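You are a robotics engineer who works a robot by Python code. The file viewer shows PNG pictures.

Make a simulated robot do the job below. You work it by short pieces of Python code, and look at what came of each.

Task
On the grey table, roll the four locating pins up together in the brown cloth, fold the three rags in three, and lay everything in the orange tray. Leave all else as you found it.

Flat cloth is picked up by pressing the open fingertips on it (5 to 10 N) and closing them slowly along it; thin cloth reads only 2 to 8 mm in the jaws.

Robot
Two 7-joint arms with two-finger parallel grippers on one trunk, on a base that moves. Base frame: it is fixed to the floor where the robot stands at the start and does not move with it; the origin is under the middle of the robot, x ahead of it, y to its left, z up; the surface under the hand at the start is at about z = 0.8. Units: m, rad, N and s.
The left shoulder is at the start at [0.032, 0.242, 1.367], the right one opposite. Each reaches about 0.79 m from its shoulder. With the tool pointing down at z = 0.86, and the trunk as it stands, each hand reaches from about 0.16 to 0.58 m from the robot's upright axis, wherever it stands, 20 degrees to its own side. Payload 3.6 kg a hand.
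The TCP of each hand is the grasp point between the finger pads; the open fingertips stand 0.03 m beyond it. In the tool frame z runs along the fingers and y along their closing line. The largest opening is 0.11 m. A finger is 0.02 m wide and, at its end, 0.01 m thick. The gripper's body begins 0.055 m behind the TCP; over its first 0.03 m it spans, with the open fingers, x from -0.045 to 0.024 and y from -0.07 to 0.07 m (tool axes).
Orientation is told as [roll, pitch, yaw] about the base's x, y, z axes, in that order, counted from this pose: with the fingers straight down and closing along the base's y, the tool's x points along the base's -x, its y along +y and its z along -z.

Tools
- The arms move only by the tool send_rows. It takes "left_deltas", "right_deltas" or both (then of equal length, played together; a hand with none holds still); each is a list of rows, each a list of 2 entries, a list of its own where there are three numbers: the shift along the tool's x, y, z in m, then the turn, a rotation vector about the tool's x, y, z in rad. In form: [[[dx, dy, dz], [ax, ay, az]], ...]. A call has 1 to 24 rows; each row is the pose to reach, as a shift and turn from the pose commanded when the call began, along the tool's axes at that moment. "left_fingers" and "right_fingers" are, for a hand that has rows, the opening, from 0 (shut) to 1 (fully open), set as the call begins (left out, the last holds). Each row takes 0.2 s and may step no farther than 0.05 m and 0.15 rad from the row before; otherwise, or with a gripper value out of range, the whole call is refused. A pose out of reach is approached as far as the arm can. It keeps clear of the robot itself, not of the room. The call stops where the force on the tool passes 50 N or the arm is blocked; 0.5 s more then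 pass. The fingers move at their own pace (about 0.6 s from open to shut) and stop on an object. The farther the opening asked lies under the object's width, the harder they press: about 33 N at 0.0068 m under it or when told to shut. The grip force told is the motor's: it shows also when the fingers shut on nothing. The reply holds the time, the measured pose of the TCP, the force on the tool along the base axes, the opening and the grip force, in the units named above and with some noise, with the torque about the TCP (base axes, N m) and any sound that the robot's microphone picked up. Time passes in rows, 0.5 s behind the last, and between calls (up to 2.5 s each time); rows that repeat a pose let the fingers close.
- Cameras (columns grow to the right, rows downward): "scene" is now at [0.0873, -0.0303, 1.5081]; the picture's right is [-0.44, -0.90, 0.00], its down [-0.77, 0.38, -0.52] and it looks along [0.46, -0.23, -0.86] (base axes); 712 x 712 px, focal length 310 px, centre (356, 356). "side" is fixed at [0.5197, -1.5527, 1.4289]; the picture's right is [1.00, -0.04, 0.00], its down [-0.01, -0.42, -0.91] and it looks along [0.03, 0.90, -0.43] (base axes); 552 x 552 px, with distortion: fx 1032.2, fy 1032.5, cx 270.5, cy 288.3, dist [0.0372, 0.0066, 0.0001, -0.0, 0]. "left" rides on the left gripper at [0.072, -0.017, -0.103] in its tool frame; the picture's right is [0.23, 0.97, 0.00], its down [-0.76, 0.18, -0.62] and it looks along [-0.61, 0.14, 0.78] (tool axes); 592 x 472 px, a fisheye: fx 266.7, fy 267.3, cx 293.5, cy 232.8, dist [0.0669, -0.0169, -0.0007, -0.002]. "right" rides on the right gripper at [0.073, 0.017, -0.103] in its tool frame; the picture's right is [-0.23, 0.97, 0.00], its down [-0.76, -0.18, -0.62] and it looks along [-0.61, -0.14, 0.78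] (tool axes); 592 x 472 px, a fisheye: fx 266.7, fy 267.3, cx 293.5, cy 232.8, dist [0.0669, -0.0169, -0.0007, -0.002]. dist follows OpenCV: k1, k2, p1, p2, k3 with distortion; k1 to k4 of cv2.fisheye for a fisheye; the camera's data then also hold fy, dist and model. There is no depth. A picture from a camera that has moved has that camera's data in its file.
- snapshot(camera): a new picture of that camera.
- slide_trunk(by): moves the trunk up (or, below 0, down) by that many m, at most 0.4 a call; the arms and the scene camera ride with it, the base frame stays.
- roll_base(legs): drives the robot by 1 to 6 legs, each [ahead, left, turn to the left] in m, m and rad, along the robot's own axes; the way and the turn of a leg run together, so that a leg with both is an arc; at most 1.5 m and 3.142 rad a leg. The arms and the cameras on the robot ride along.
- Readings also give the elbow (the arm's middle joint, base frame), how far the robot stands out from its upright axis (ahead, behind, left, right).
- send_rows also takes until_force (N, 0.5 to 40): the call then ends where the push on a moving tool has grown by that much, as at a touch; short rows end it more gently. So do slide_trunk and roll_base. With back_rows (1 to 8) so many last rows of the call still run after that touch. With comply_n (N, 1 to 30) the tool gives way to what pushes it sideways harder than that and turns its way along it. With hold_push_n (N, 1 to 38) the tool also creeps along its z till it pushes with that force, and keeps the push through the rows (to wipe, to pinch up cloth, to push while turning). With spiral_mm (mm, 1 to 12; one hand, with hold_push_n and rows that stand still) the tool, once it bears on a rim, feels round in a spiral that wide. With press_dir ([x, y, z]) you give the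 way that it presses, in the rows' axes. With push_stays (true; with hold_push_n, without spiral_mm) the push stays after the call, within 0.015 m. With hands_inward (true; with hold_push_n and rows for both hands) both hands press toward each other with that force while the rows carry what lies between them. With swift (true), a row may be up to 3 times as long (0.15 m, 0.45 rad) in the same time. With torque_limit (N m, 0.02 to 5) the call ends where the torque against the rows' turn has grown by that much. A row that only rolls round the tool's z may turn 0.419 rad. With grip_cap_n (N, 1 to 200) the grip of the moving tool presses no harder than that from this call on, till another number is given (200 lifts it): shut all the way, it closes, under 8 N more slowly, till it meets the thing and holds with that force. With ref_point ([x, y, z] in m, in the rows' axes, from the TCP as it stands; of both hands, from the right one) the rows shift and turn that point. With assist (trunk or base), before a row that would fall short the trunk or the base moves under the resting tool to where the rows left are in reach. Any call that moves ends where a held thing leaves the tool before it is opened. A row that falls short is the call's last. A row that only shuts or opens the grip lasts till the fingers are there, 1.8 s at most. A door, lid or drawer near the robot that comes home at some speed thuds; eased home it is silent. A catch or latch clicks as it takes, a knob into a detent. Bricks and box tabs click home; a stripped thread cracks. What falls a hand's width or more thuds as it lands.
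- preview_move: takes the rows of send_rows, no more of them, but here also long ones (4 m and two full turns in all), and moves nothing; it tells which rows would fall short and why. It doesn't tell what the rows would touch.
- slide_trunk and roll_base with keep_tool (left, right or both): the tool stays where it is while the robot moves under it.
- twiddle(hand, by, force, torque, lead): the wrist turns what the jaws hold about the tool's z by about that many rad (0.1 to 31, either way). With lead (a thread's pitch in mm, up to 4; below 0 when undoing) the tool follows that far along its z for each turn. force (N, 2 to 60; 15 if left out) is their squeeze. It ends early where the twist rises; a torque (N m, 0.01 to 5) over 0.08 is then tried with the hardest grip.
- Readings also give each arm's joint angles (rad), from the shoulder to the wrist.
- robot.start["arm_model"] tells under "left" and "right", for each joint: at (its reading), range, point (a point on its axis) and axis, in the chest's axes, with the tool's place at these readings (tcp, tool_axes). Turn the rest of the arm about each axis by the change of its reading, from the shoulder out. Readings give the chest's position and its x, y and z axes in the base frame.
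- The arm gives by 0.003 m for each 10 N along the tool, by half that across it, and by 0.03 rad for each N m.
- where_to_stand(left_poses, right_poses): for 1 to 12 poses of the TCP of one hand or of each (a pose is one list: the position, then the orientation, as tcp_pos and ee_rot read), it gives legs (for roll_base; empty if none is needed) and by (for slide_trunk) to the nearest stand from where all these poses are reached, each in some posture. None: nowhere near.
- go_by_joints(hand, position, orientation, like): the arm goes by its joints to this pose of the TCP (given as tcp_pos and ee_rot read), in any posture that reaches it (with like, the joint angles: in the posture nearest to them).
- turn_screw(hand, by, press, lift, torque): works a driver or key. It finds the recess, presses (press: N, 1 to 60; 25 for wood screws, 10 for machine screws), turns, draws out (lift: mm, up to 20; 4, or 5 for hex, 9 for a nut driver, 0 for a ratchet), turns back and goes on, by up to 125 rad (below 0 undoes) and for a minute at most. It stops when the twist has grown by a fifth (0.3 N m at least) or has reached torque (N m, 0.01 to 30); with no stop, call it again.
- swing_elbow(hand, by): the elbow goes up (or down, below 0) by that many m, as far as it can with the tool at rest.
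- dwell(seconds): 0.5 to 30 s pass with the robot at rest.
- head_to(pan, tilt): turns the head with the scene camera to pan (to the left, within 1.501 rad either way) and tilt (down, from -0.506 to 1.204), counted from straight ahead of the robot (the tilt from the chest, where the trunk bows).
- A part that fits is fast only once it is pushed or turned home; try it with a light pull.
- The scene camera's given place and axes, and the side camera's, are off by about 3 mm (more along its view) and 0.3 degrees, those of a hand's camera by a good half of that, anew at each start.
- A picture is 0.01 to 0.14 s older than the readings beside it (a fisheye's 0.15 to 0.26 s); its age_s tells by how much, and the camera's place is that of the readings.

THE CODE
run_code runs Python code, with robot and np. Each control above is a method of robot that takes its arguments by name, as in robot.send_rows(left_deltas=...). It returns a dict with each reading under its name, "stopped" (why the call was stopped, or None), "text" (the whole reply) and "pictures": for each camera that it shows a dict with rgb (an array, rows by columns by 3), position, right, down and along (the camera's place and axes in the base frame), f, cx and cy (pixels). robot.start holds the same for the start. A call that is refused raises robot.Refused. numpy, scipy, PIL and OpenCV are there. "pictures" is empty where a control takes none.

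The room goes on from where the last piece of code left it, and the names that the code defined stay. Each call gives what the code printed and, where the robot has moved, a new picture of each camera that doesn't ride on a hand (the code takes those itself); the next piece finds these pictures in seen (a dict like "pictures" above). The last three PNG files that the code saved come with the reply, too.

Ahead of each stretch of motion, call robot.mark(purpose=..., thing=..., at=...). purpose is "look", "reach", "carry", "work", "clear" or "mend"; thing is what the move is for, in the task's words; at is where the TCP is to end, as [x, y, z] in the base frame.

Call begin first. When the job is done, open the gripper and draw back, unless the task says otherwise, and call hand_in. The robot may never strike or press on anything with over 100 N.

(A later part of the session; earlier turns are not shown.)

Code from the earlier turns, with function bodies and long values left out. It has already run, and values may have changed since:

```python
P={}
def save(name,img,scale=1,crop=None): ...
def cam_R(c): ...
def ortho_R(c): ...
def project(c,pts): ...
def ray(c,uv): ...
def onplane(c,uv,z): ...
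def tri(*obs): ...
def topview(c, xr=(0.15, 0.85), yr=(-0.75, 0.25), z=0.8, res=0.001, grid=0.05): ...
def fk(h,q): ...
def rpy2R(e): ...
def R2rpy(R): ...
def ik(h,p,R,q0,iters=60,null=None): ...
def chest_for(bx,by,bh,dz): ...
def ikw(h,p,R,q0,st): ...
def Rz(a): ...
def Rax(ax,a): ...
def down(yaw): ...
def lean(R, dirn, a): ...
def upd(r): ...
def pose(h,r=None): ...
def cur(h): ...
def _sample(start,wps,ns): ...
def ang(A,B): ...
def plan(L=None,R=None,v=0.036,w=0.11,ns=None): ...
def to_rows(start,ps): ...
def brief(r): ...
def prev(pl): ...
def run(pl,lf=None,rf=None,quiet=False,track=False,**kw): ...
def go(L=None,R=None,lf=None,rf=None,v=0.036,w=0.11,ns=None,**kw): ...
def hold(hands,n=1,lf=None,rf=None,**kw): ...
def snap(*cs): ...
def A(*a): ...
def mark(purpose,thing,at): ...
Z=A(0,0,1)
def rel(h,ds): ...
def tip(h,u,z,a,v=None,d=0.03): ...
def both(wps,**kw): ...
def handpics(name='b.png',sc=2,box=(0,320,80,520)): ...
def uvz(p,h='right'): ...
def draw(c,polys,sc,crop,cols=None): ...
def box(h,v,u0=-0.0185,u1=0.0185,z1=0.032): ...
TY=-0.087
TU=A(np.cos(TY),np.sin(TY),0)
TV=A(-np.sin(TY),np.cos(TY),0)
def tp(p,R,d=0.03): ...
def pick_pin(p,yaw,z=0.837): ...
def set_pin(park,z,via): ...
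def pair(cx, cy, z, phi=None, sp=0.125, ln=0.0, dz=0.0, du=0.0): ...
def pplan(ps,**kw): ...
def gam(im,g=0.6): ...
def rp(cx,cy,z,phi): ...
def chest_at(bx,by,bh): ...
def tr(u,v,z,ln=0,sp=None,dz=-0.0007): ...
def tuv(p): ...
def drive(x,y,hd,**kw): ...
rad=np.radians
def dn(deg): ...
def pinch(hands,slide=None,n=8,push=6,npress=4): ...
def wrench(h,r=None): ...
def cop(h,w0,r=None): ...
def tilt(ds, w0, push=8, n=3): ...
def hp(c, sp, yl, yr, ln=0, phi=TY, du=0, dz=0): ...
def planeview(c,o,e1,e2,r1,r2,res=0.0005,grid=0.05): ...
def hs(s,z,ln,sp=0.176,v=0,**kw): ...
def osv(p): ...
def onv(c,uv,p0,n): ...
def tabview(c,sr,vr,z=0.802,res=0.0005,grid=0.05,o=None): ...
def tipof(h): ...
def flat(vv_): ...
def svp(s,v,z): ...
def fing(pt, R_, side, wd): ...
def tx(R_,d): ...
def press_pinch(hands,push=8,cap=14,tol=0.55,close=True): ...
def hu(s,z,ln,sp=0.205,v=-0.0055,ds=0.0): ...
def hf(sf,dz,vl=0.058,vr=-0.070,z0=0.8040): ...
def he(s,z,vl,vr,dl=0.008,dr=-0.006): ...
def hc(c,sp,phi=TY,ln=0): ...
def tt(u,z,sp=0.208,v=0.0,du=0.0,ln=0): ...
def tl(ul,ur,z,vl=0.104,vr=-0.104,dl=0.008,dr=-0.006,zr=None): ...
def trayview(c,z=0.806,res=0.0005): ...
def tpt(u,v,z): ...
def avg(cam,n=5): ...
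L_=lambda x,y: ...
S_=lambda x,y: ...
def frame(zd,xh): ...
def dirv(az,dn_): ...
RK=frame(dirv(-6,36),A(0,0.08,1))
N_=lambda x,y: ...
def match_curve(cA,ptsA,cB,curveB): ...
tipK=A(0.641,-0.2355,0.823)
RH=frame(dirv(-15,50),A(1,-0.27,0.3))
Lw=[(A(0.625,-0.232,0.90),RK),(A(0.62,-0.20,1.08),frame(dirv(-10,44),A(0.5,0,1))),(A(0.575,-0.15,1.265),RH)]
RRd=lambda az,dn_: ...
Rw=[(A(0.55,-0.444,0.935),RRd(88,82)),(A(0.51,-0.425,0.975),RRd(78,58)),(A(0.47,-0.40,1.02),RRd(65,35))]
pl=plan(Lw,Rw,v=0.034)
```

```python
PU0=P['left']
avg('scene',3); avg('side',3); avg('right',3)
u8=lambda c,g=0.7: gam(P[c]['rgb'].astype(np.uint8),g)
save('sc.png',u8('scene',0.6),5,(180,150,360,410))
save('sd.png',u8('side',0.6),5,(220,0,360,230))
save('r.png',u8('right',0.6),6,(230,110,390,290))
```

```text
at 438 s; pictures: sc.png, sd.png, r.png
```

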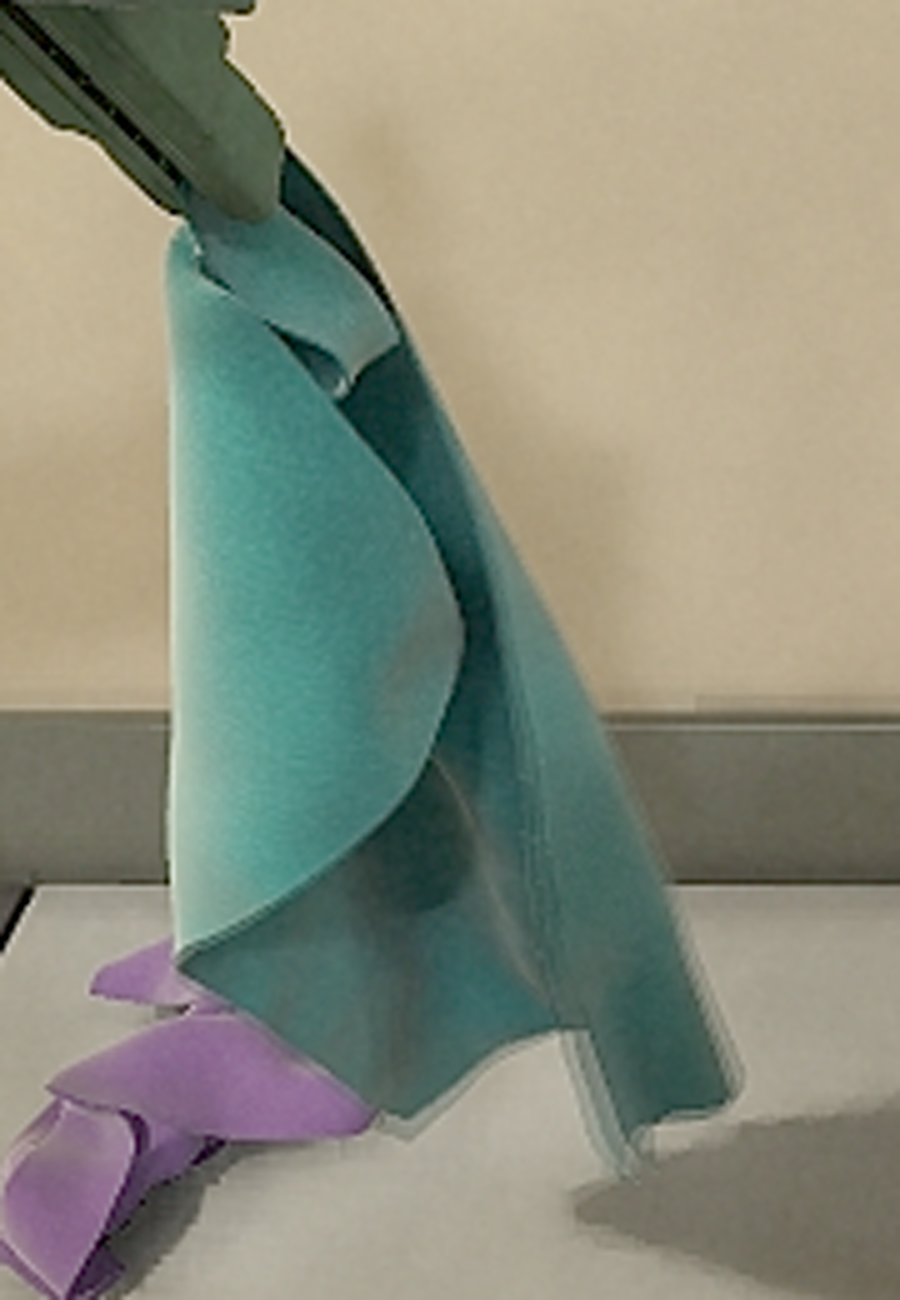

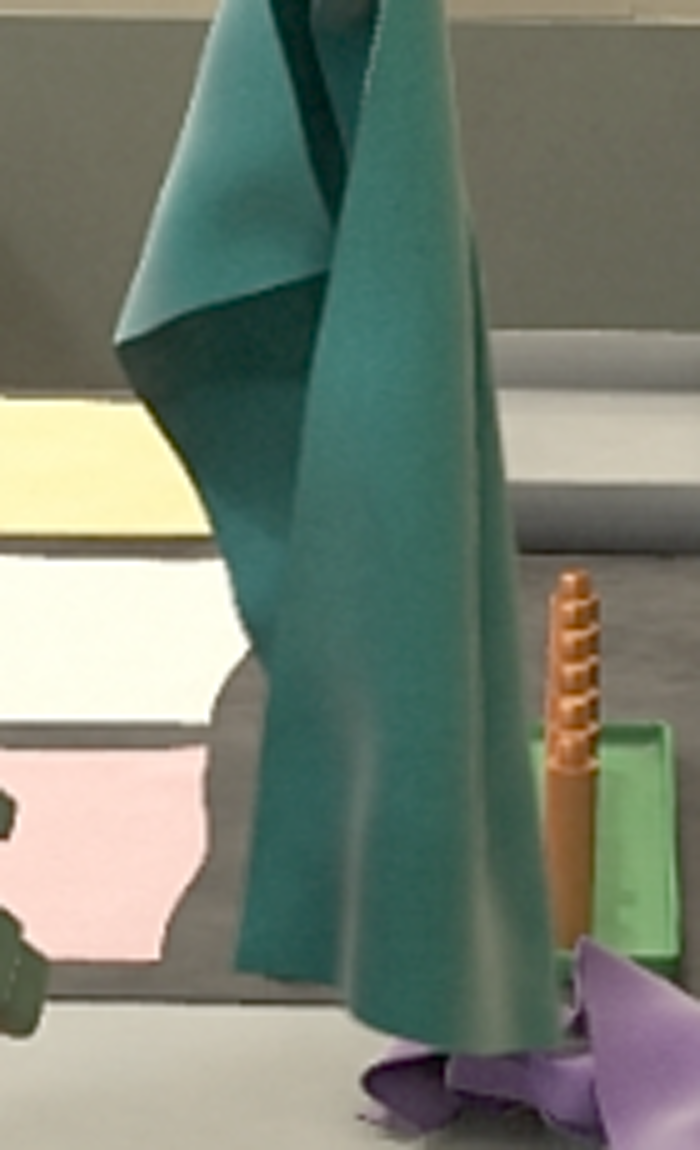

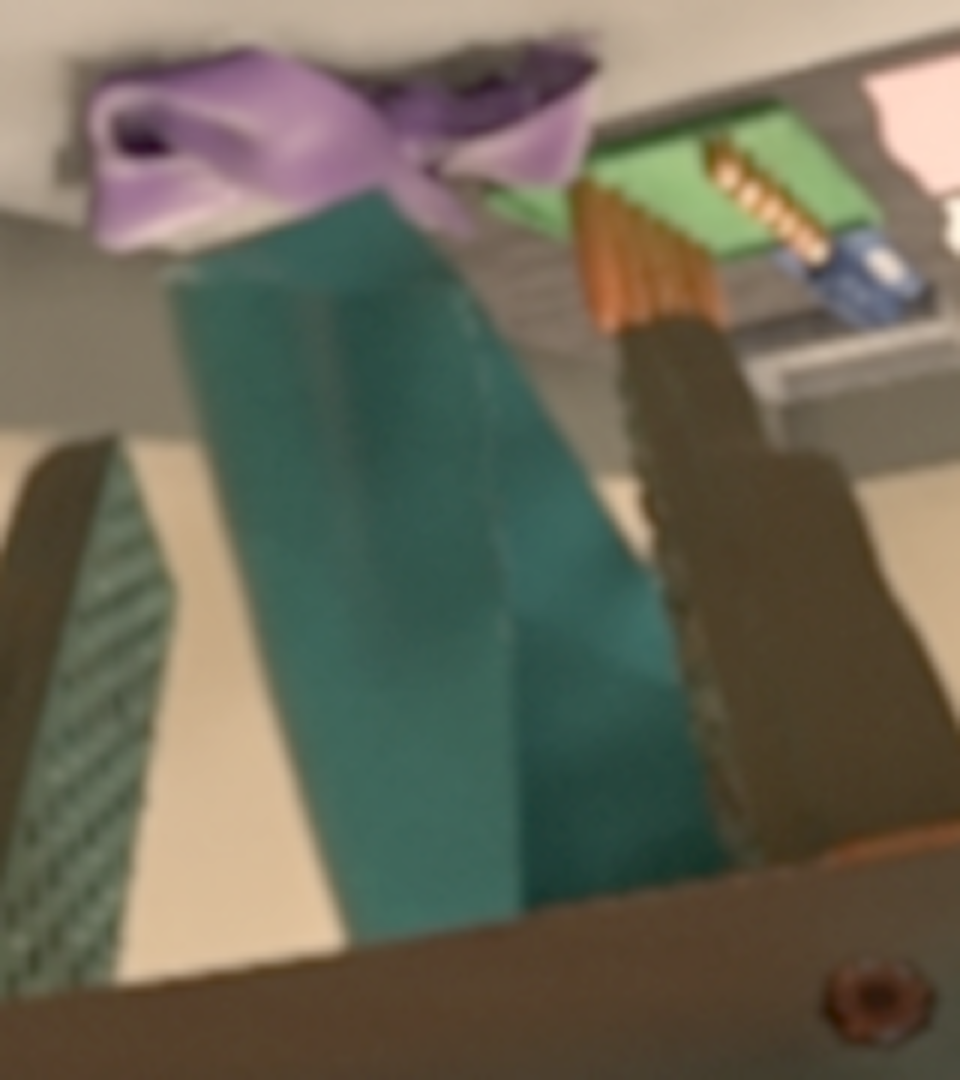

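```python
snap('scene','side','right')
u8=lambda c,g=0.7: gam(np.asarray(P[c]['rgb']).astype(np.uint8),g)
save('sc.png',u8('scene',0.6),5,(180,150,360,410))
save('sd.png',u8('side',0.6),5,(220,0,360,230))
C_=lambda x,y:(180+x/5-0.4,150+y/5-0.4); D_=lambda x,y:(220+x/5-0.4,y/5-0.4)
print('fold pt',tri((P['scene'],C_(180,965)),(P['side'],D_(118,345))))
print('K2',tri((P['scene'],C_(462,635)),(P['side'],D_(345,260))))
o,d=ray(P['scene'],C_(462,635))
for t in np.arange(0.36,0.54,0.02):
    p=o+t*d; print(np.round(p,3), np.round((project(P['side'],p[None])[0]-A(220,0,0)[:2])*5))
print(P['scene']['position'], tipof('left'))
```

```text
fold pt (array([ 0.531, -0.102,  1.089]), [0.0014, 0.0014])
K2 (array([ 0.594, -0.177,  1.133]), [0.0036, 0.0036])
[ 0.54  -0.189  1.173] [146. 101.]
[ 0.556 -0.185  1.162] [209. 140.]
[ 0.573 -0.181  1.151] [271. 179.]
[ 0.589 -0.178  1.14 ] [332. 218.]
[ 0.605 -0.174  1.129] [392. 256.]
[ 0.622 -0.171  1.118] [452. 294.]
[ 0.638 -0.167  1.107] [511. 331.]
[ 0.654 -0.164  1.096] [569. 368.]
[ 0.671 -0.16   1.085] [627. 404.]
[ 0.687 -0.157  1.075] [684. 440.]
[ 0.245 -0.253  1.369] [ 0.592 -0.156  1.242]
at 439 s; pictures: sc.png, sd.png
```

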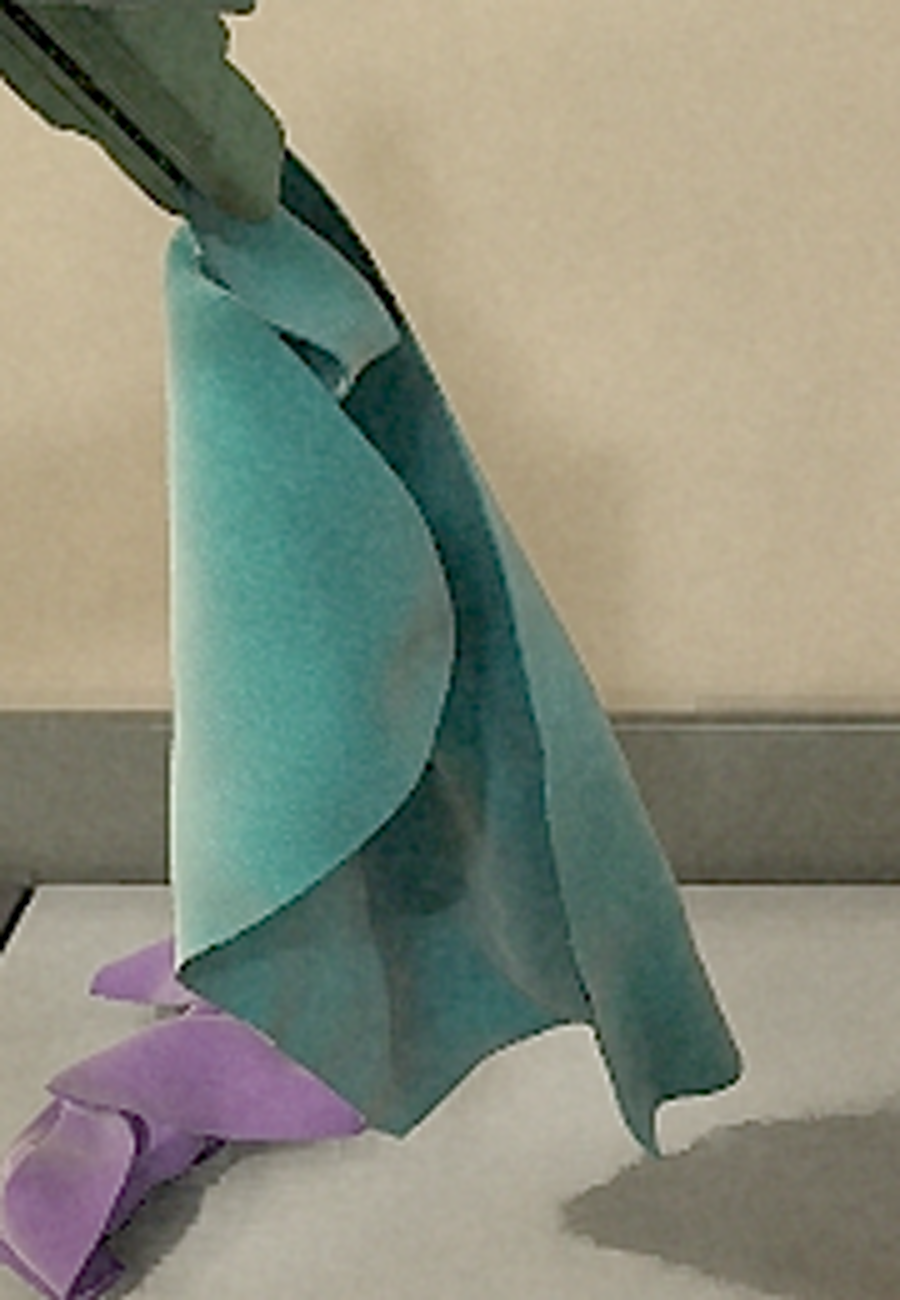

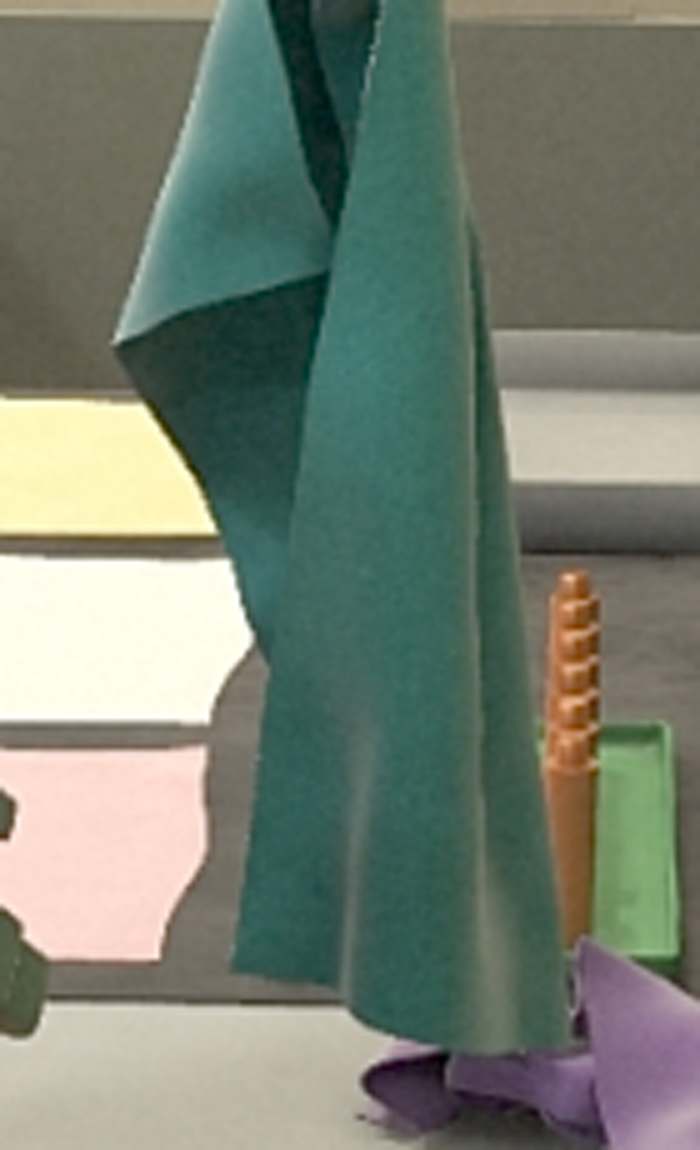

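```python
def RLi(inw,back=0,yaw=0): return lean(lean(down(TY+rad(-90+yaw)),TV,rad(inw)),-TU,rad(back))
def RRi(inw,back=0,yaw=0): return lean(lean(down(TY+rad(90+yaw)),-TV,rad(inw)),-TU,rad(back))
Lw=[tp(A(0.545,-0.11,1.215),RLi(42,0))]
pl=plan(Lw,None,w=0.125); rr=prev(pl)
if 'every row' in rr['text']:
    mark('work','teal rag',Lw[-1][0]); r=run(pl)
```

```text
preview n=20: every row is in reach
t=444.0 stop=None
 l p=[0.5477, -0.09, 1.2368] rpy=[ 0.004 -0.731 -1.658] F=[1.8 0.5 0.9] w=0.0019 g=18.4 q=[ 2.27  1.05 -1.77  1.85  2.86 -1.48 -0.36] el=[0.36 0.24 1.31]
 r p=[0.4695, -0.4, 1.0208] rpy=[ 0.    -0.958  1.14 ] F=[0.2 0.  0.2] w=0.0455 g=0.0 q=[ 0.51  0.97 -0.54  2.37  1.66 -1.13  0.04] el=[ 0.21 -0.74  1.05]
  left joints allow a turn about the tool's z of: [3.665, -3.316] (wall 22s)
at 444 s; pictures: scene, side
```

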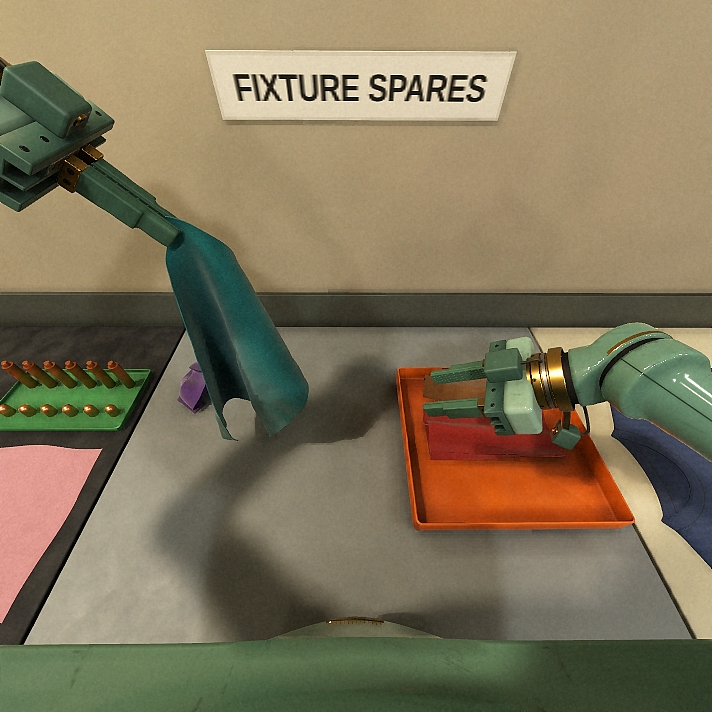

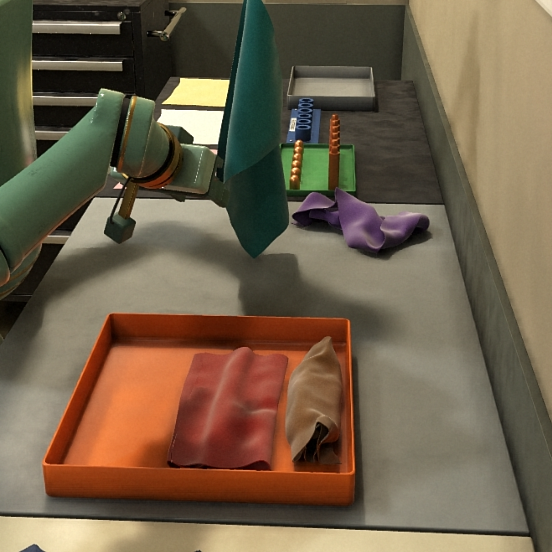

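```python
snap('scene','side','right','left')
save('sc.png',u8('scene',0.6),4,(130,150,380,450))
save('sd.png',u8('side',0.6),4,(170,0,370,260))
save('l.png',u8('left',0.7),2)
```

```text
at 446 s; pictures: sc.png, sd.png, l.png
```

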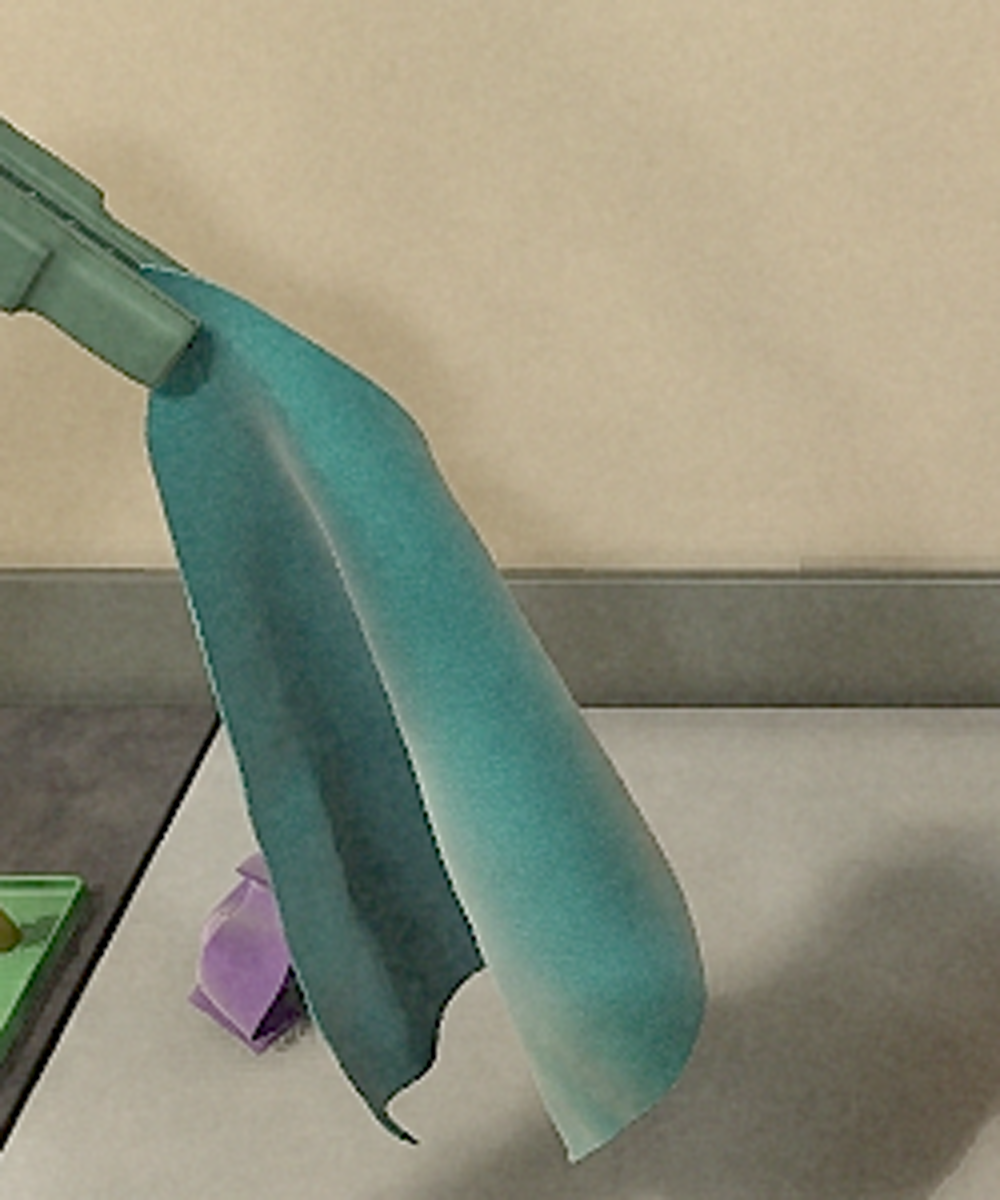

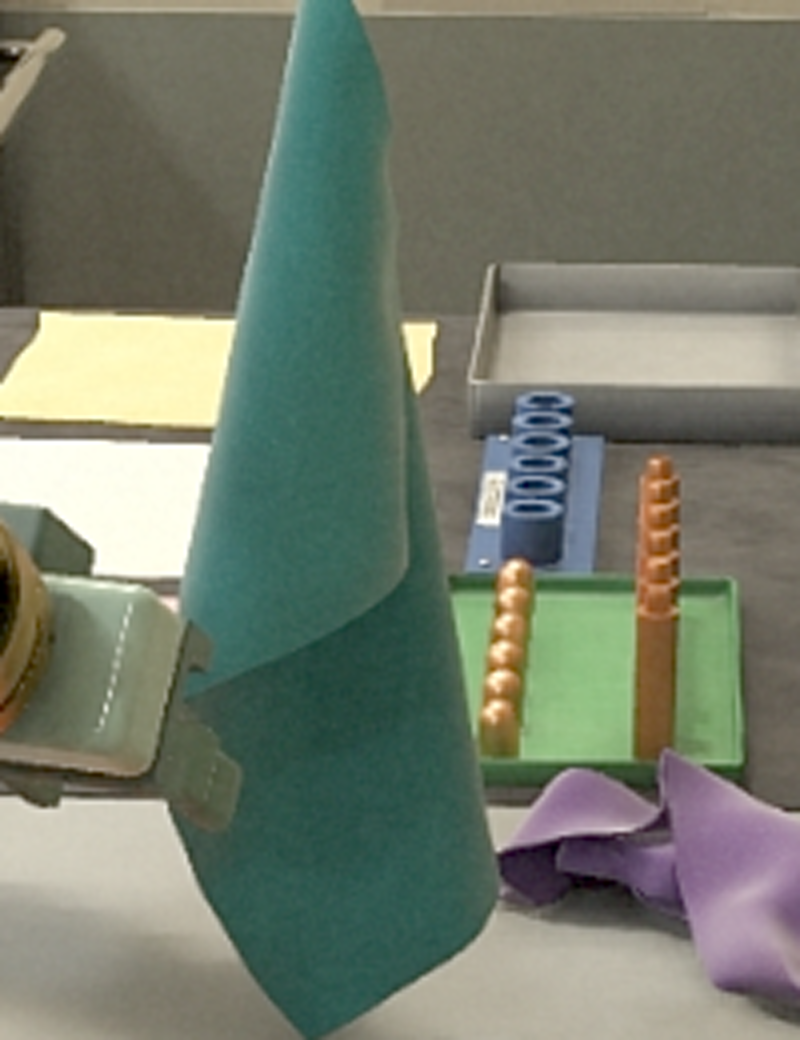

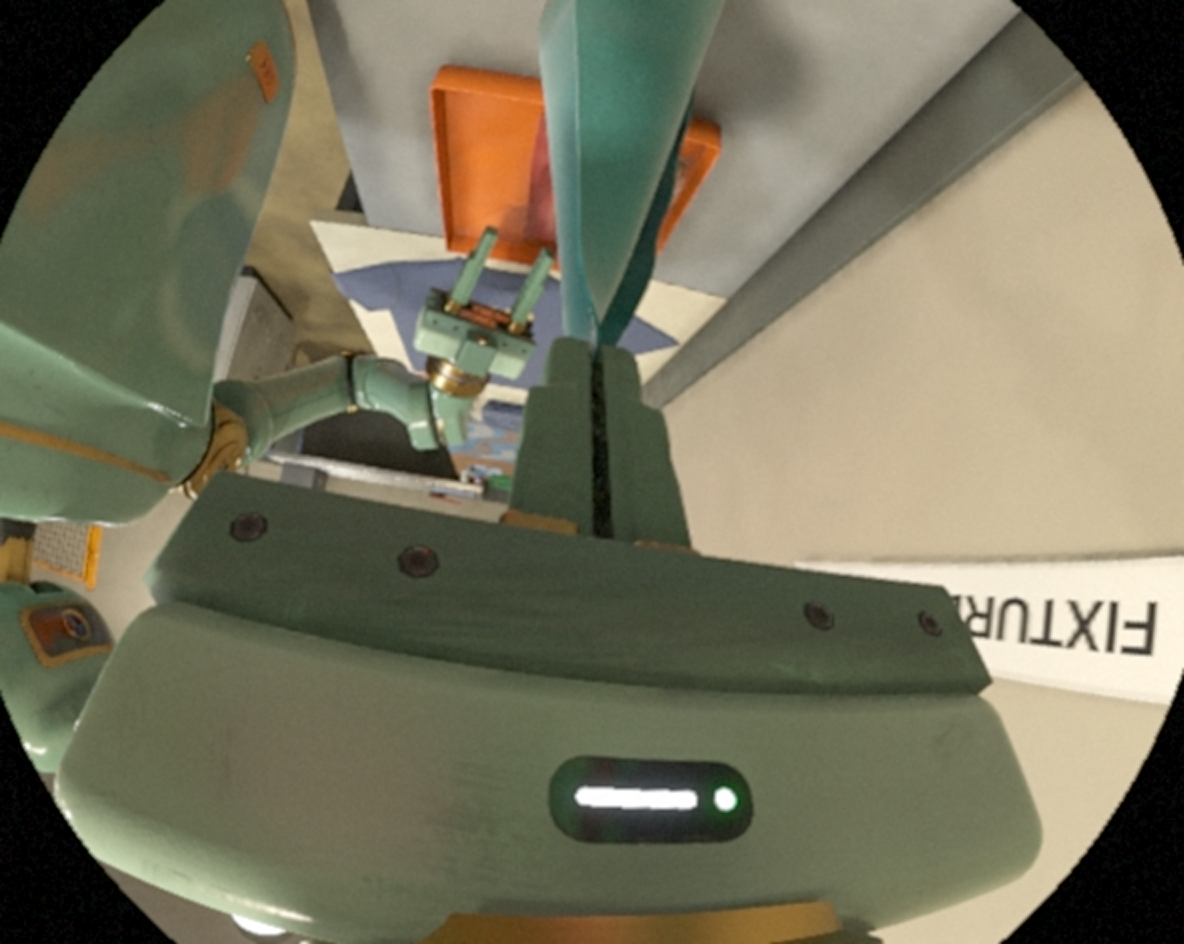

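```python
avg('scene',4); avg('left',4); snap('side')
save('sc.png',u8('scene',0.55),10,(145,195,265,305))
save('l.png',u8('left',0.55),6,(250,0,380,200))
p,R_=pose('left'); print(tipof('left'),R_)
o=tipof('left')
save('pv.png',planeview(P['scene'],o,-TV,Z,(-0.04,0.10),(-0.10,0.05),res=0.0002,grid=0.02))
```

```text
[ 0.545 -0.11   1.215] [[ 0.065  0.996 -0.054]
 [ 0.742 -0.084 -0.665]
 [-0.668  0.003 -0.745]]
at 449 s; pictures: sc.png, l.png, pv.png
```

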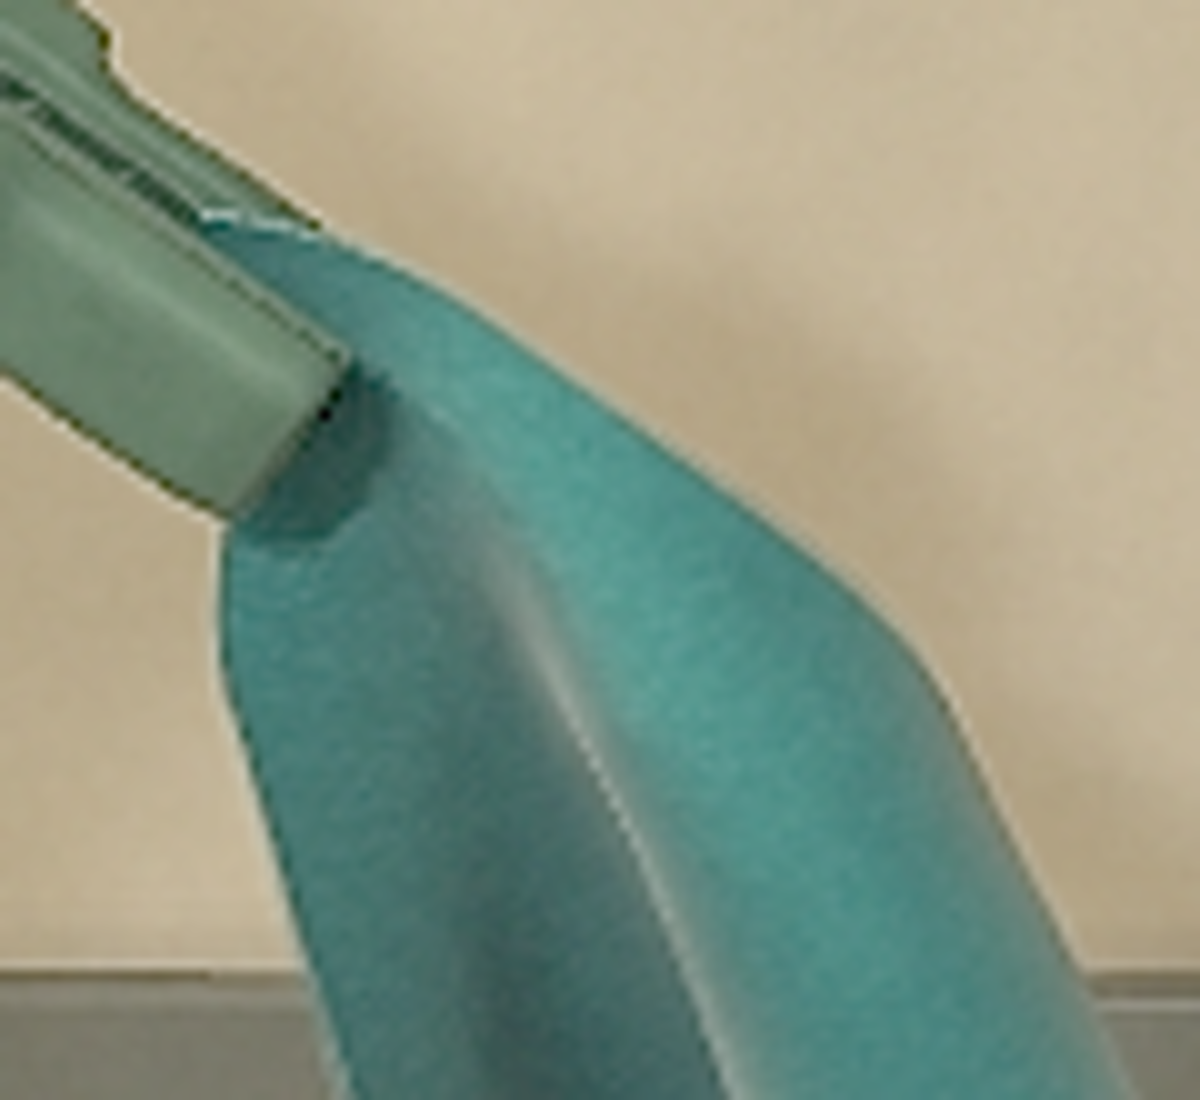

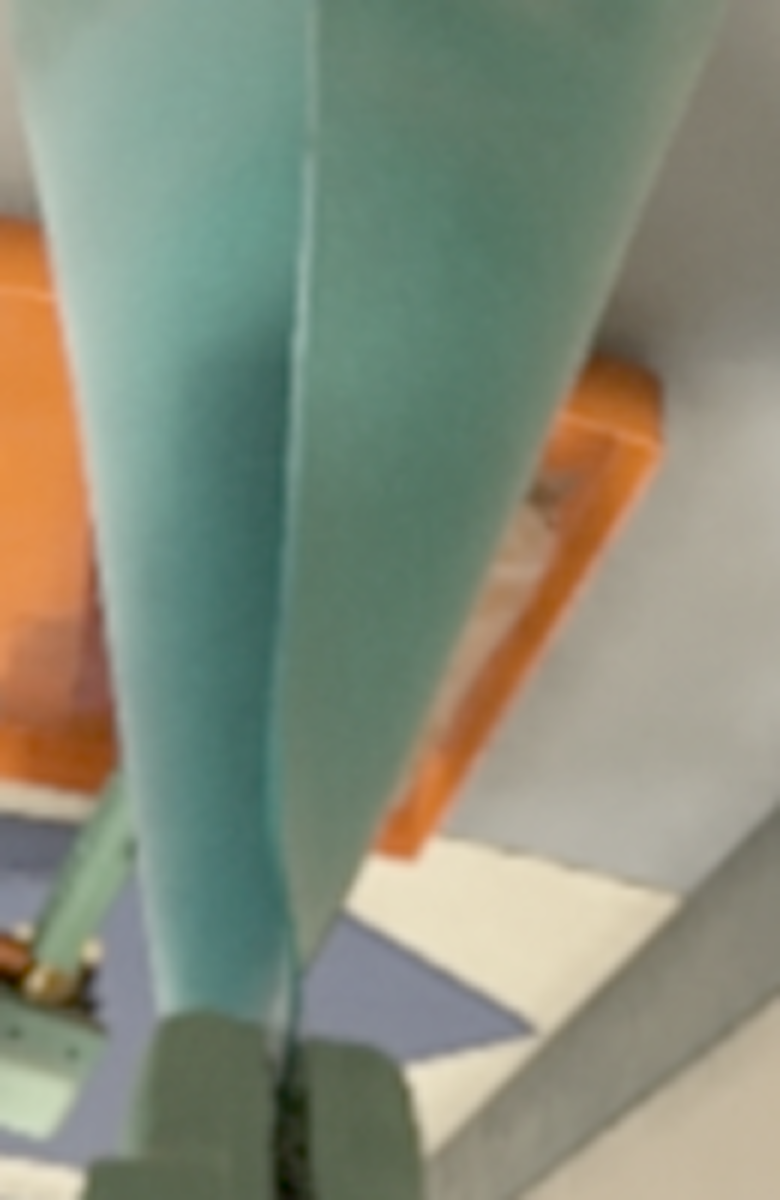

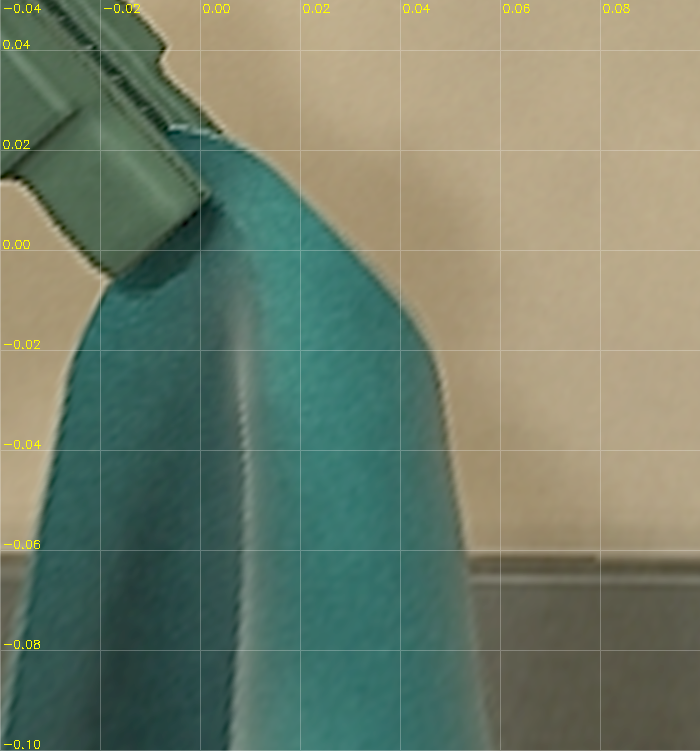

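```python
snap('scene','side')
save('sd.png',u8('side',0.55),10,(215,0,305,100))
E_=lambda x,y:(145+x/10-0.45,195+y/10-0.45)
o=tipof('left'); loc=lambda p:np.round([(p-o)@TU,-(p-o)@TV,(p-o)[2]],4)
def teal_mask(c):
    im=np.asarray(c['rgb']).astype(float); return (im[...,1]-im[...,0]>12)&(im[...,2]-im[...,0]>8)
m=teal_mask(P['side'])
rows=[(r_,np.where(m[r_,200:300])[0]) for r_ in range(0,110,4)]
left_b=[(200+x[0]-0.5,r_) for r_,x in rows if len(x)]; right_b=[(200+x[-1]+0.5,r_) for r_,x in rows if len(x)]
print(left_b[:12]); print(right_b[:12]); print(project(P['side'],o[None]))
def match2(cA,ptsA,cB,curveB):
    cb=np.array(curveB,float); t=np.linspace(0,len(cb)-1,300); cb=np.stack([np.interp(t,np.arange(len(cb)),cb[:,i]) for i in (0,1)],1); out=[]
    for a in ptsA:
        best=min((tri((cA,a),(cB,b)) for b in cb),key=lambda o:o[1][0]); out.append(best[0]); print(loc(best[0]),best[1])
    return out
print('edge'); match2(P['scene'],[E_(450,295),E_(600,405),E_(750,510),E_(860,595),E_(930,680),E_(1000,820)],P['side'],right_b[:26])
print('fold'); match2(P['scene'],[E_(480,560),E_(560,700),E_(640,860),E_(720,1060)],P['side'],left_b[:26])
```

```text
[(np.float64(242.5), 0), (np.float64(240.5), 4), (np.float64(239.5), 8), (np.float64(238.5), 12), (np.float64(237.5), 16), (np.float64(236.5), 20), (np.float64(235.5), 24), (np.float64(234.5), 28), (np.float64(234.5), 32), (np.float64(233.5), 36), (np.float64(232.5), 40), (np.float64(231.5), 44)]
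[(np.float64(252.5), 0), (np.float64(253.5), 4), (np.float64(255.5), 8), (np.float64(256.5), 12), (np.float64(257.5), 16), (np.float64(258.5), 20), (np.float64(259.5), 24), (np.float64(260.5), 28), (np.float64(261.5), 32), (np.float64(261.5), 36), (np.float64(262.5), 40), (np.float64(262.5), 44)]
[[251.794 -22.951]]
edge
[ 0.009  0.009 -0.009] [0.0203, 0.0203]
[ 0.008  0.02  -0.013] [0.0142, 0.0142]
[ 0.006  0.032 -0.017] [0.008, 0.008]
[ 0.005  0.041 -0.02 ] [0.003, 0.003]
[ 0.005  0.045 -0.027] [0.0001, 0.0001]
[ 0.012  0.045 -0.049] [0.0001, 0.0001]
fold
[-0.007  0.009 -0.018] [0.0111, 0.0111]
[-0.01   0.013 -0.024] [0.004, 0.004]
[-0.015  0.018 -0.035] [0.0001, 0.0001]
[-0.021  0.02  -0.057] [0.0, 0.0]
at 449 s; pictures: sd.png
```

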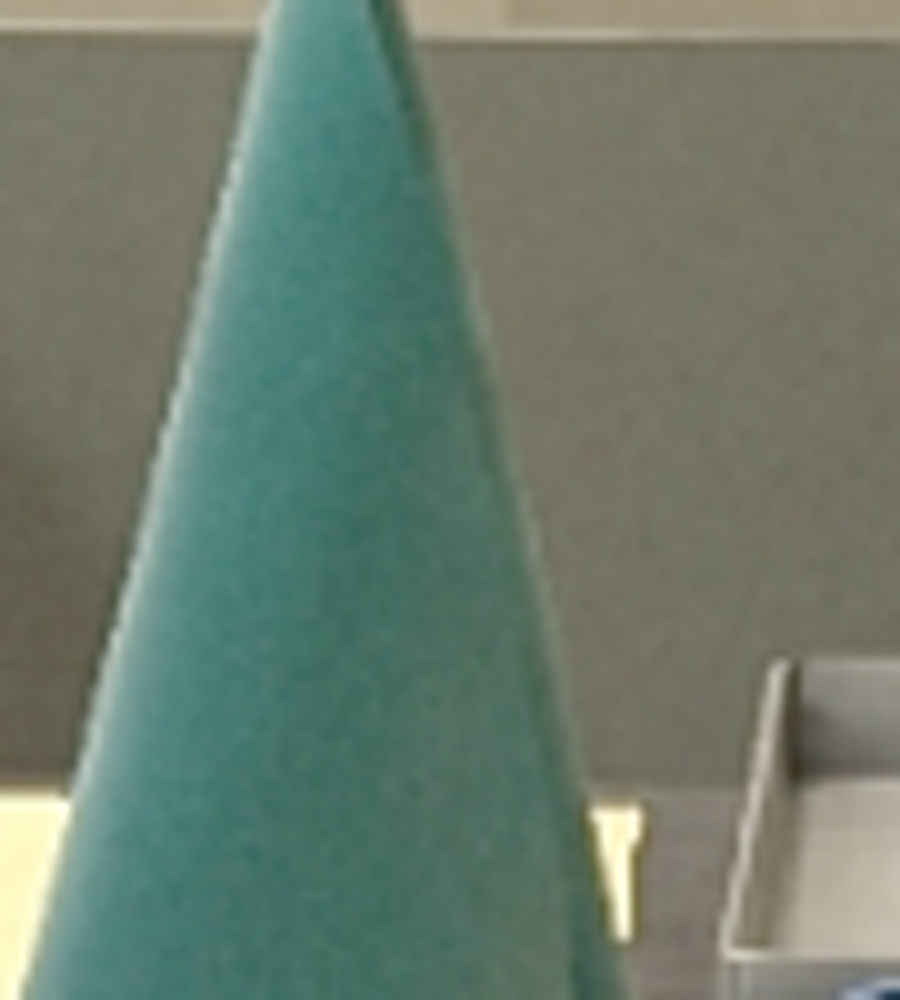

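```python
oL=tipof('left').copy()
lp=lambda u,rt,z: oL+u*TU-rt*TV+z*Z
Rg=RRi(55)
tipE=lp(-0.004,0.030,-0.032)
Rw=[tp(lp(-0.02,0.17,-0.06),RRi(55,8)),tp(tipE-0.055*Rg[:,2],Rg)]
pl=plan(None,Rw,v=0.04); rr=prev(pl)
if 'every row' in rr['text']:
    mark('reach','teal rag',tp(tipE,Rg)[0])
    r=run(pl,rf=0.036)
    avg('right',3); avg('scene',3); snap('side')
    save('r.png',u8('right',0.6),4,(150,20,450,300)); save('sc.png',u8('scene',0.55),6,(145,160,365,320))
```

```text
preview n=8: every row is in reach
t=451.5 stop=None
 l p=[0.5477, -0.0905, 1.2369] rpy=[ 0.004 -0.731 -1.658] F=[1.6 0.5 0.9] w=0.0019 g=18.6 q=[ 2.27  1.05 -1.77  1.85  2.86 -1.48 -0.36] el=[0.36 0.24 1.31]
 r p=[0.5319, -0.209, 1.2317] rpy=[-0.007 -0.96   1.489] F=[0.  0.  0.2] w=0.0377 g=0.0 q=[ 1.48  0.29 -0.88  1.82  2.06 -1.51  0.32] el=[ 0.44 -0.58  1.17]
  right joints allow a turn about the tool's z of: [3.491, -3.84] (wall 6s)
at 452 s; pictures: scene, side, r.png, sc.png
```

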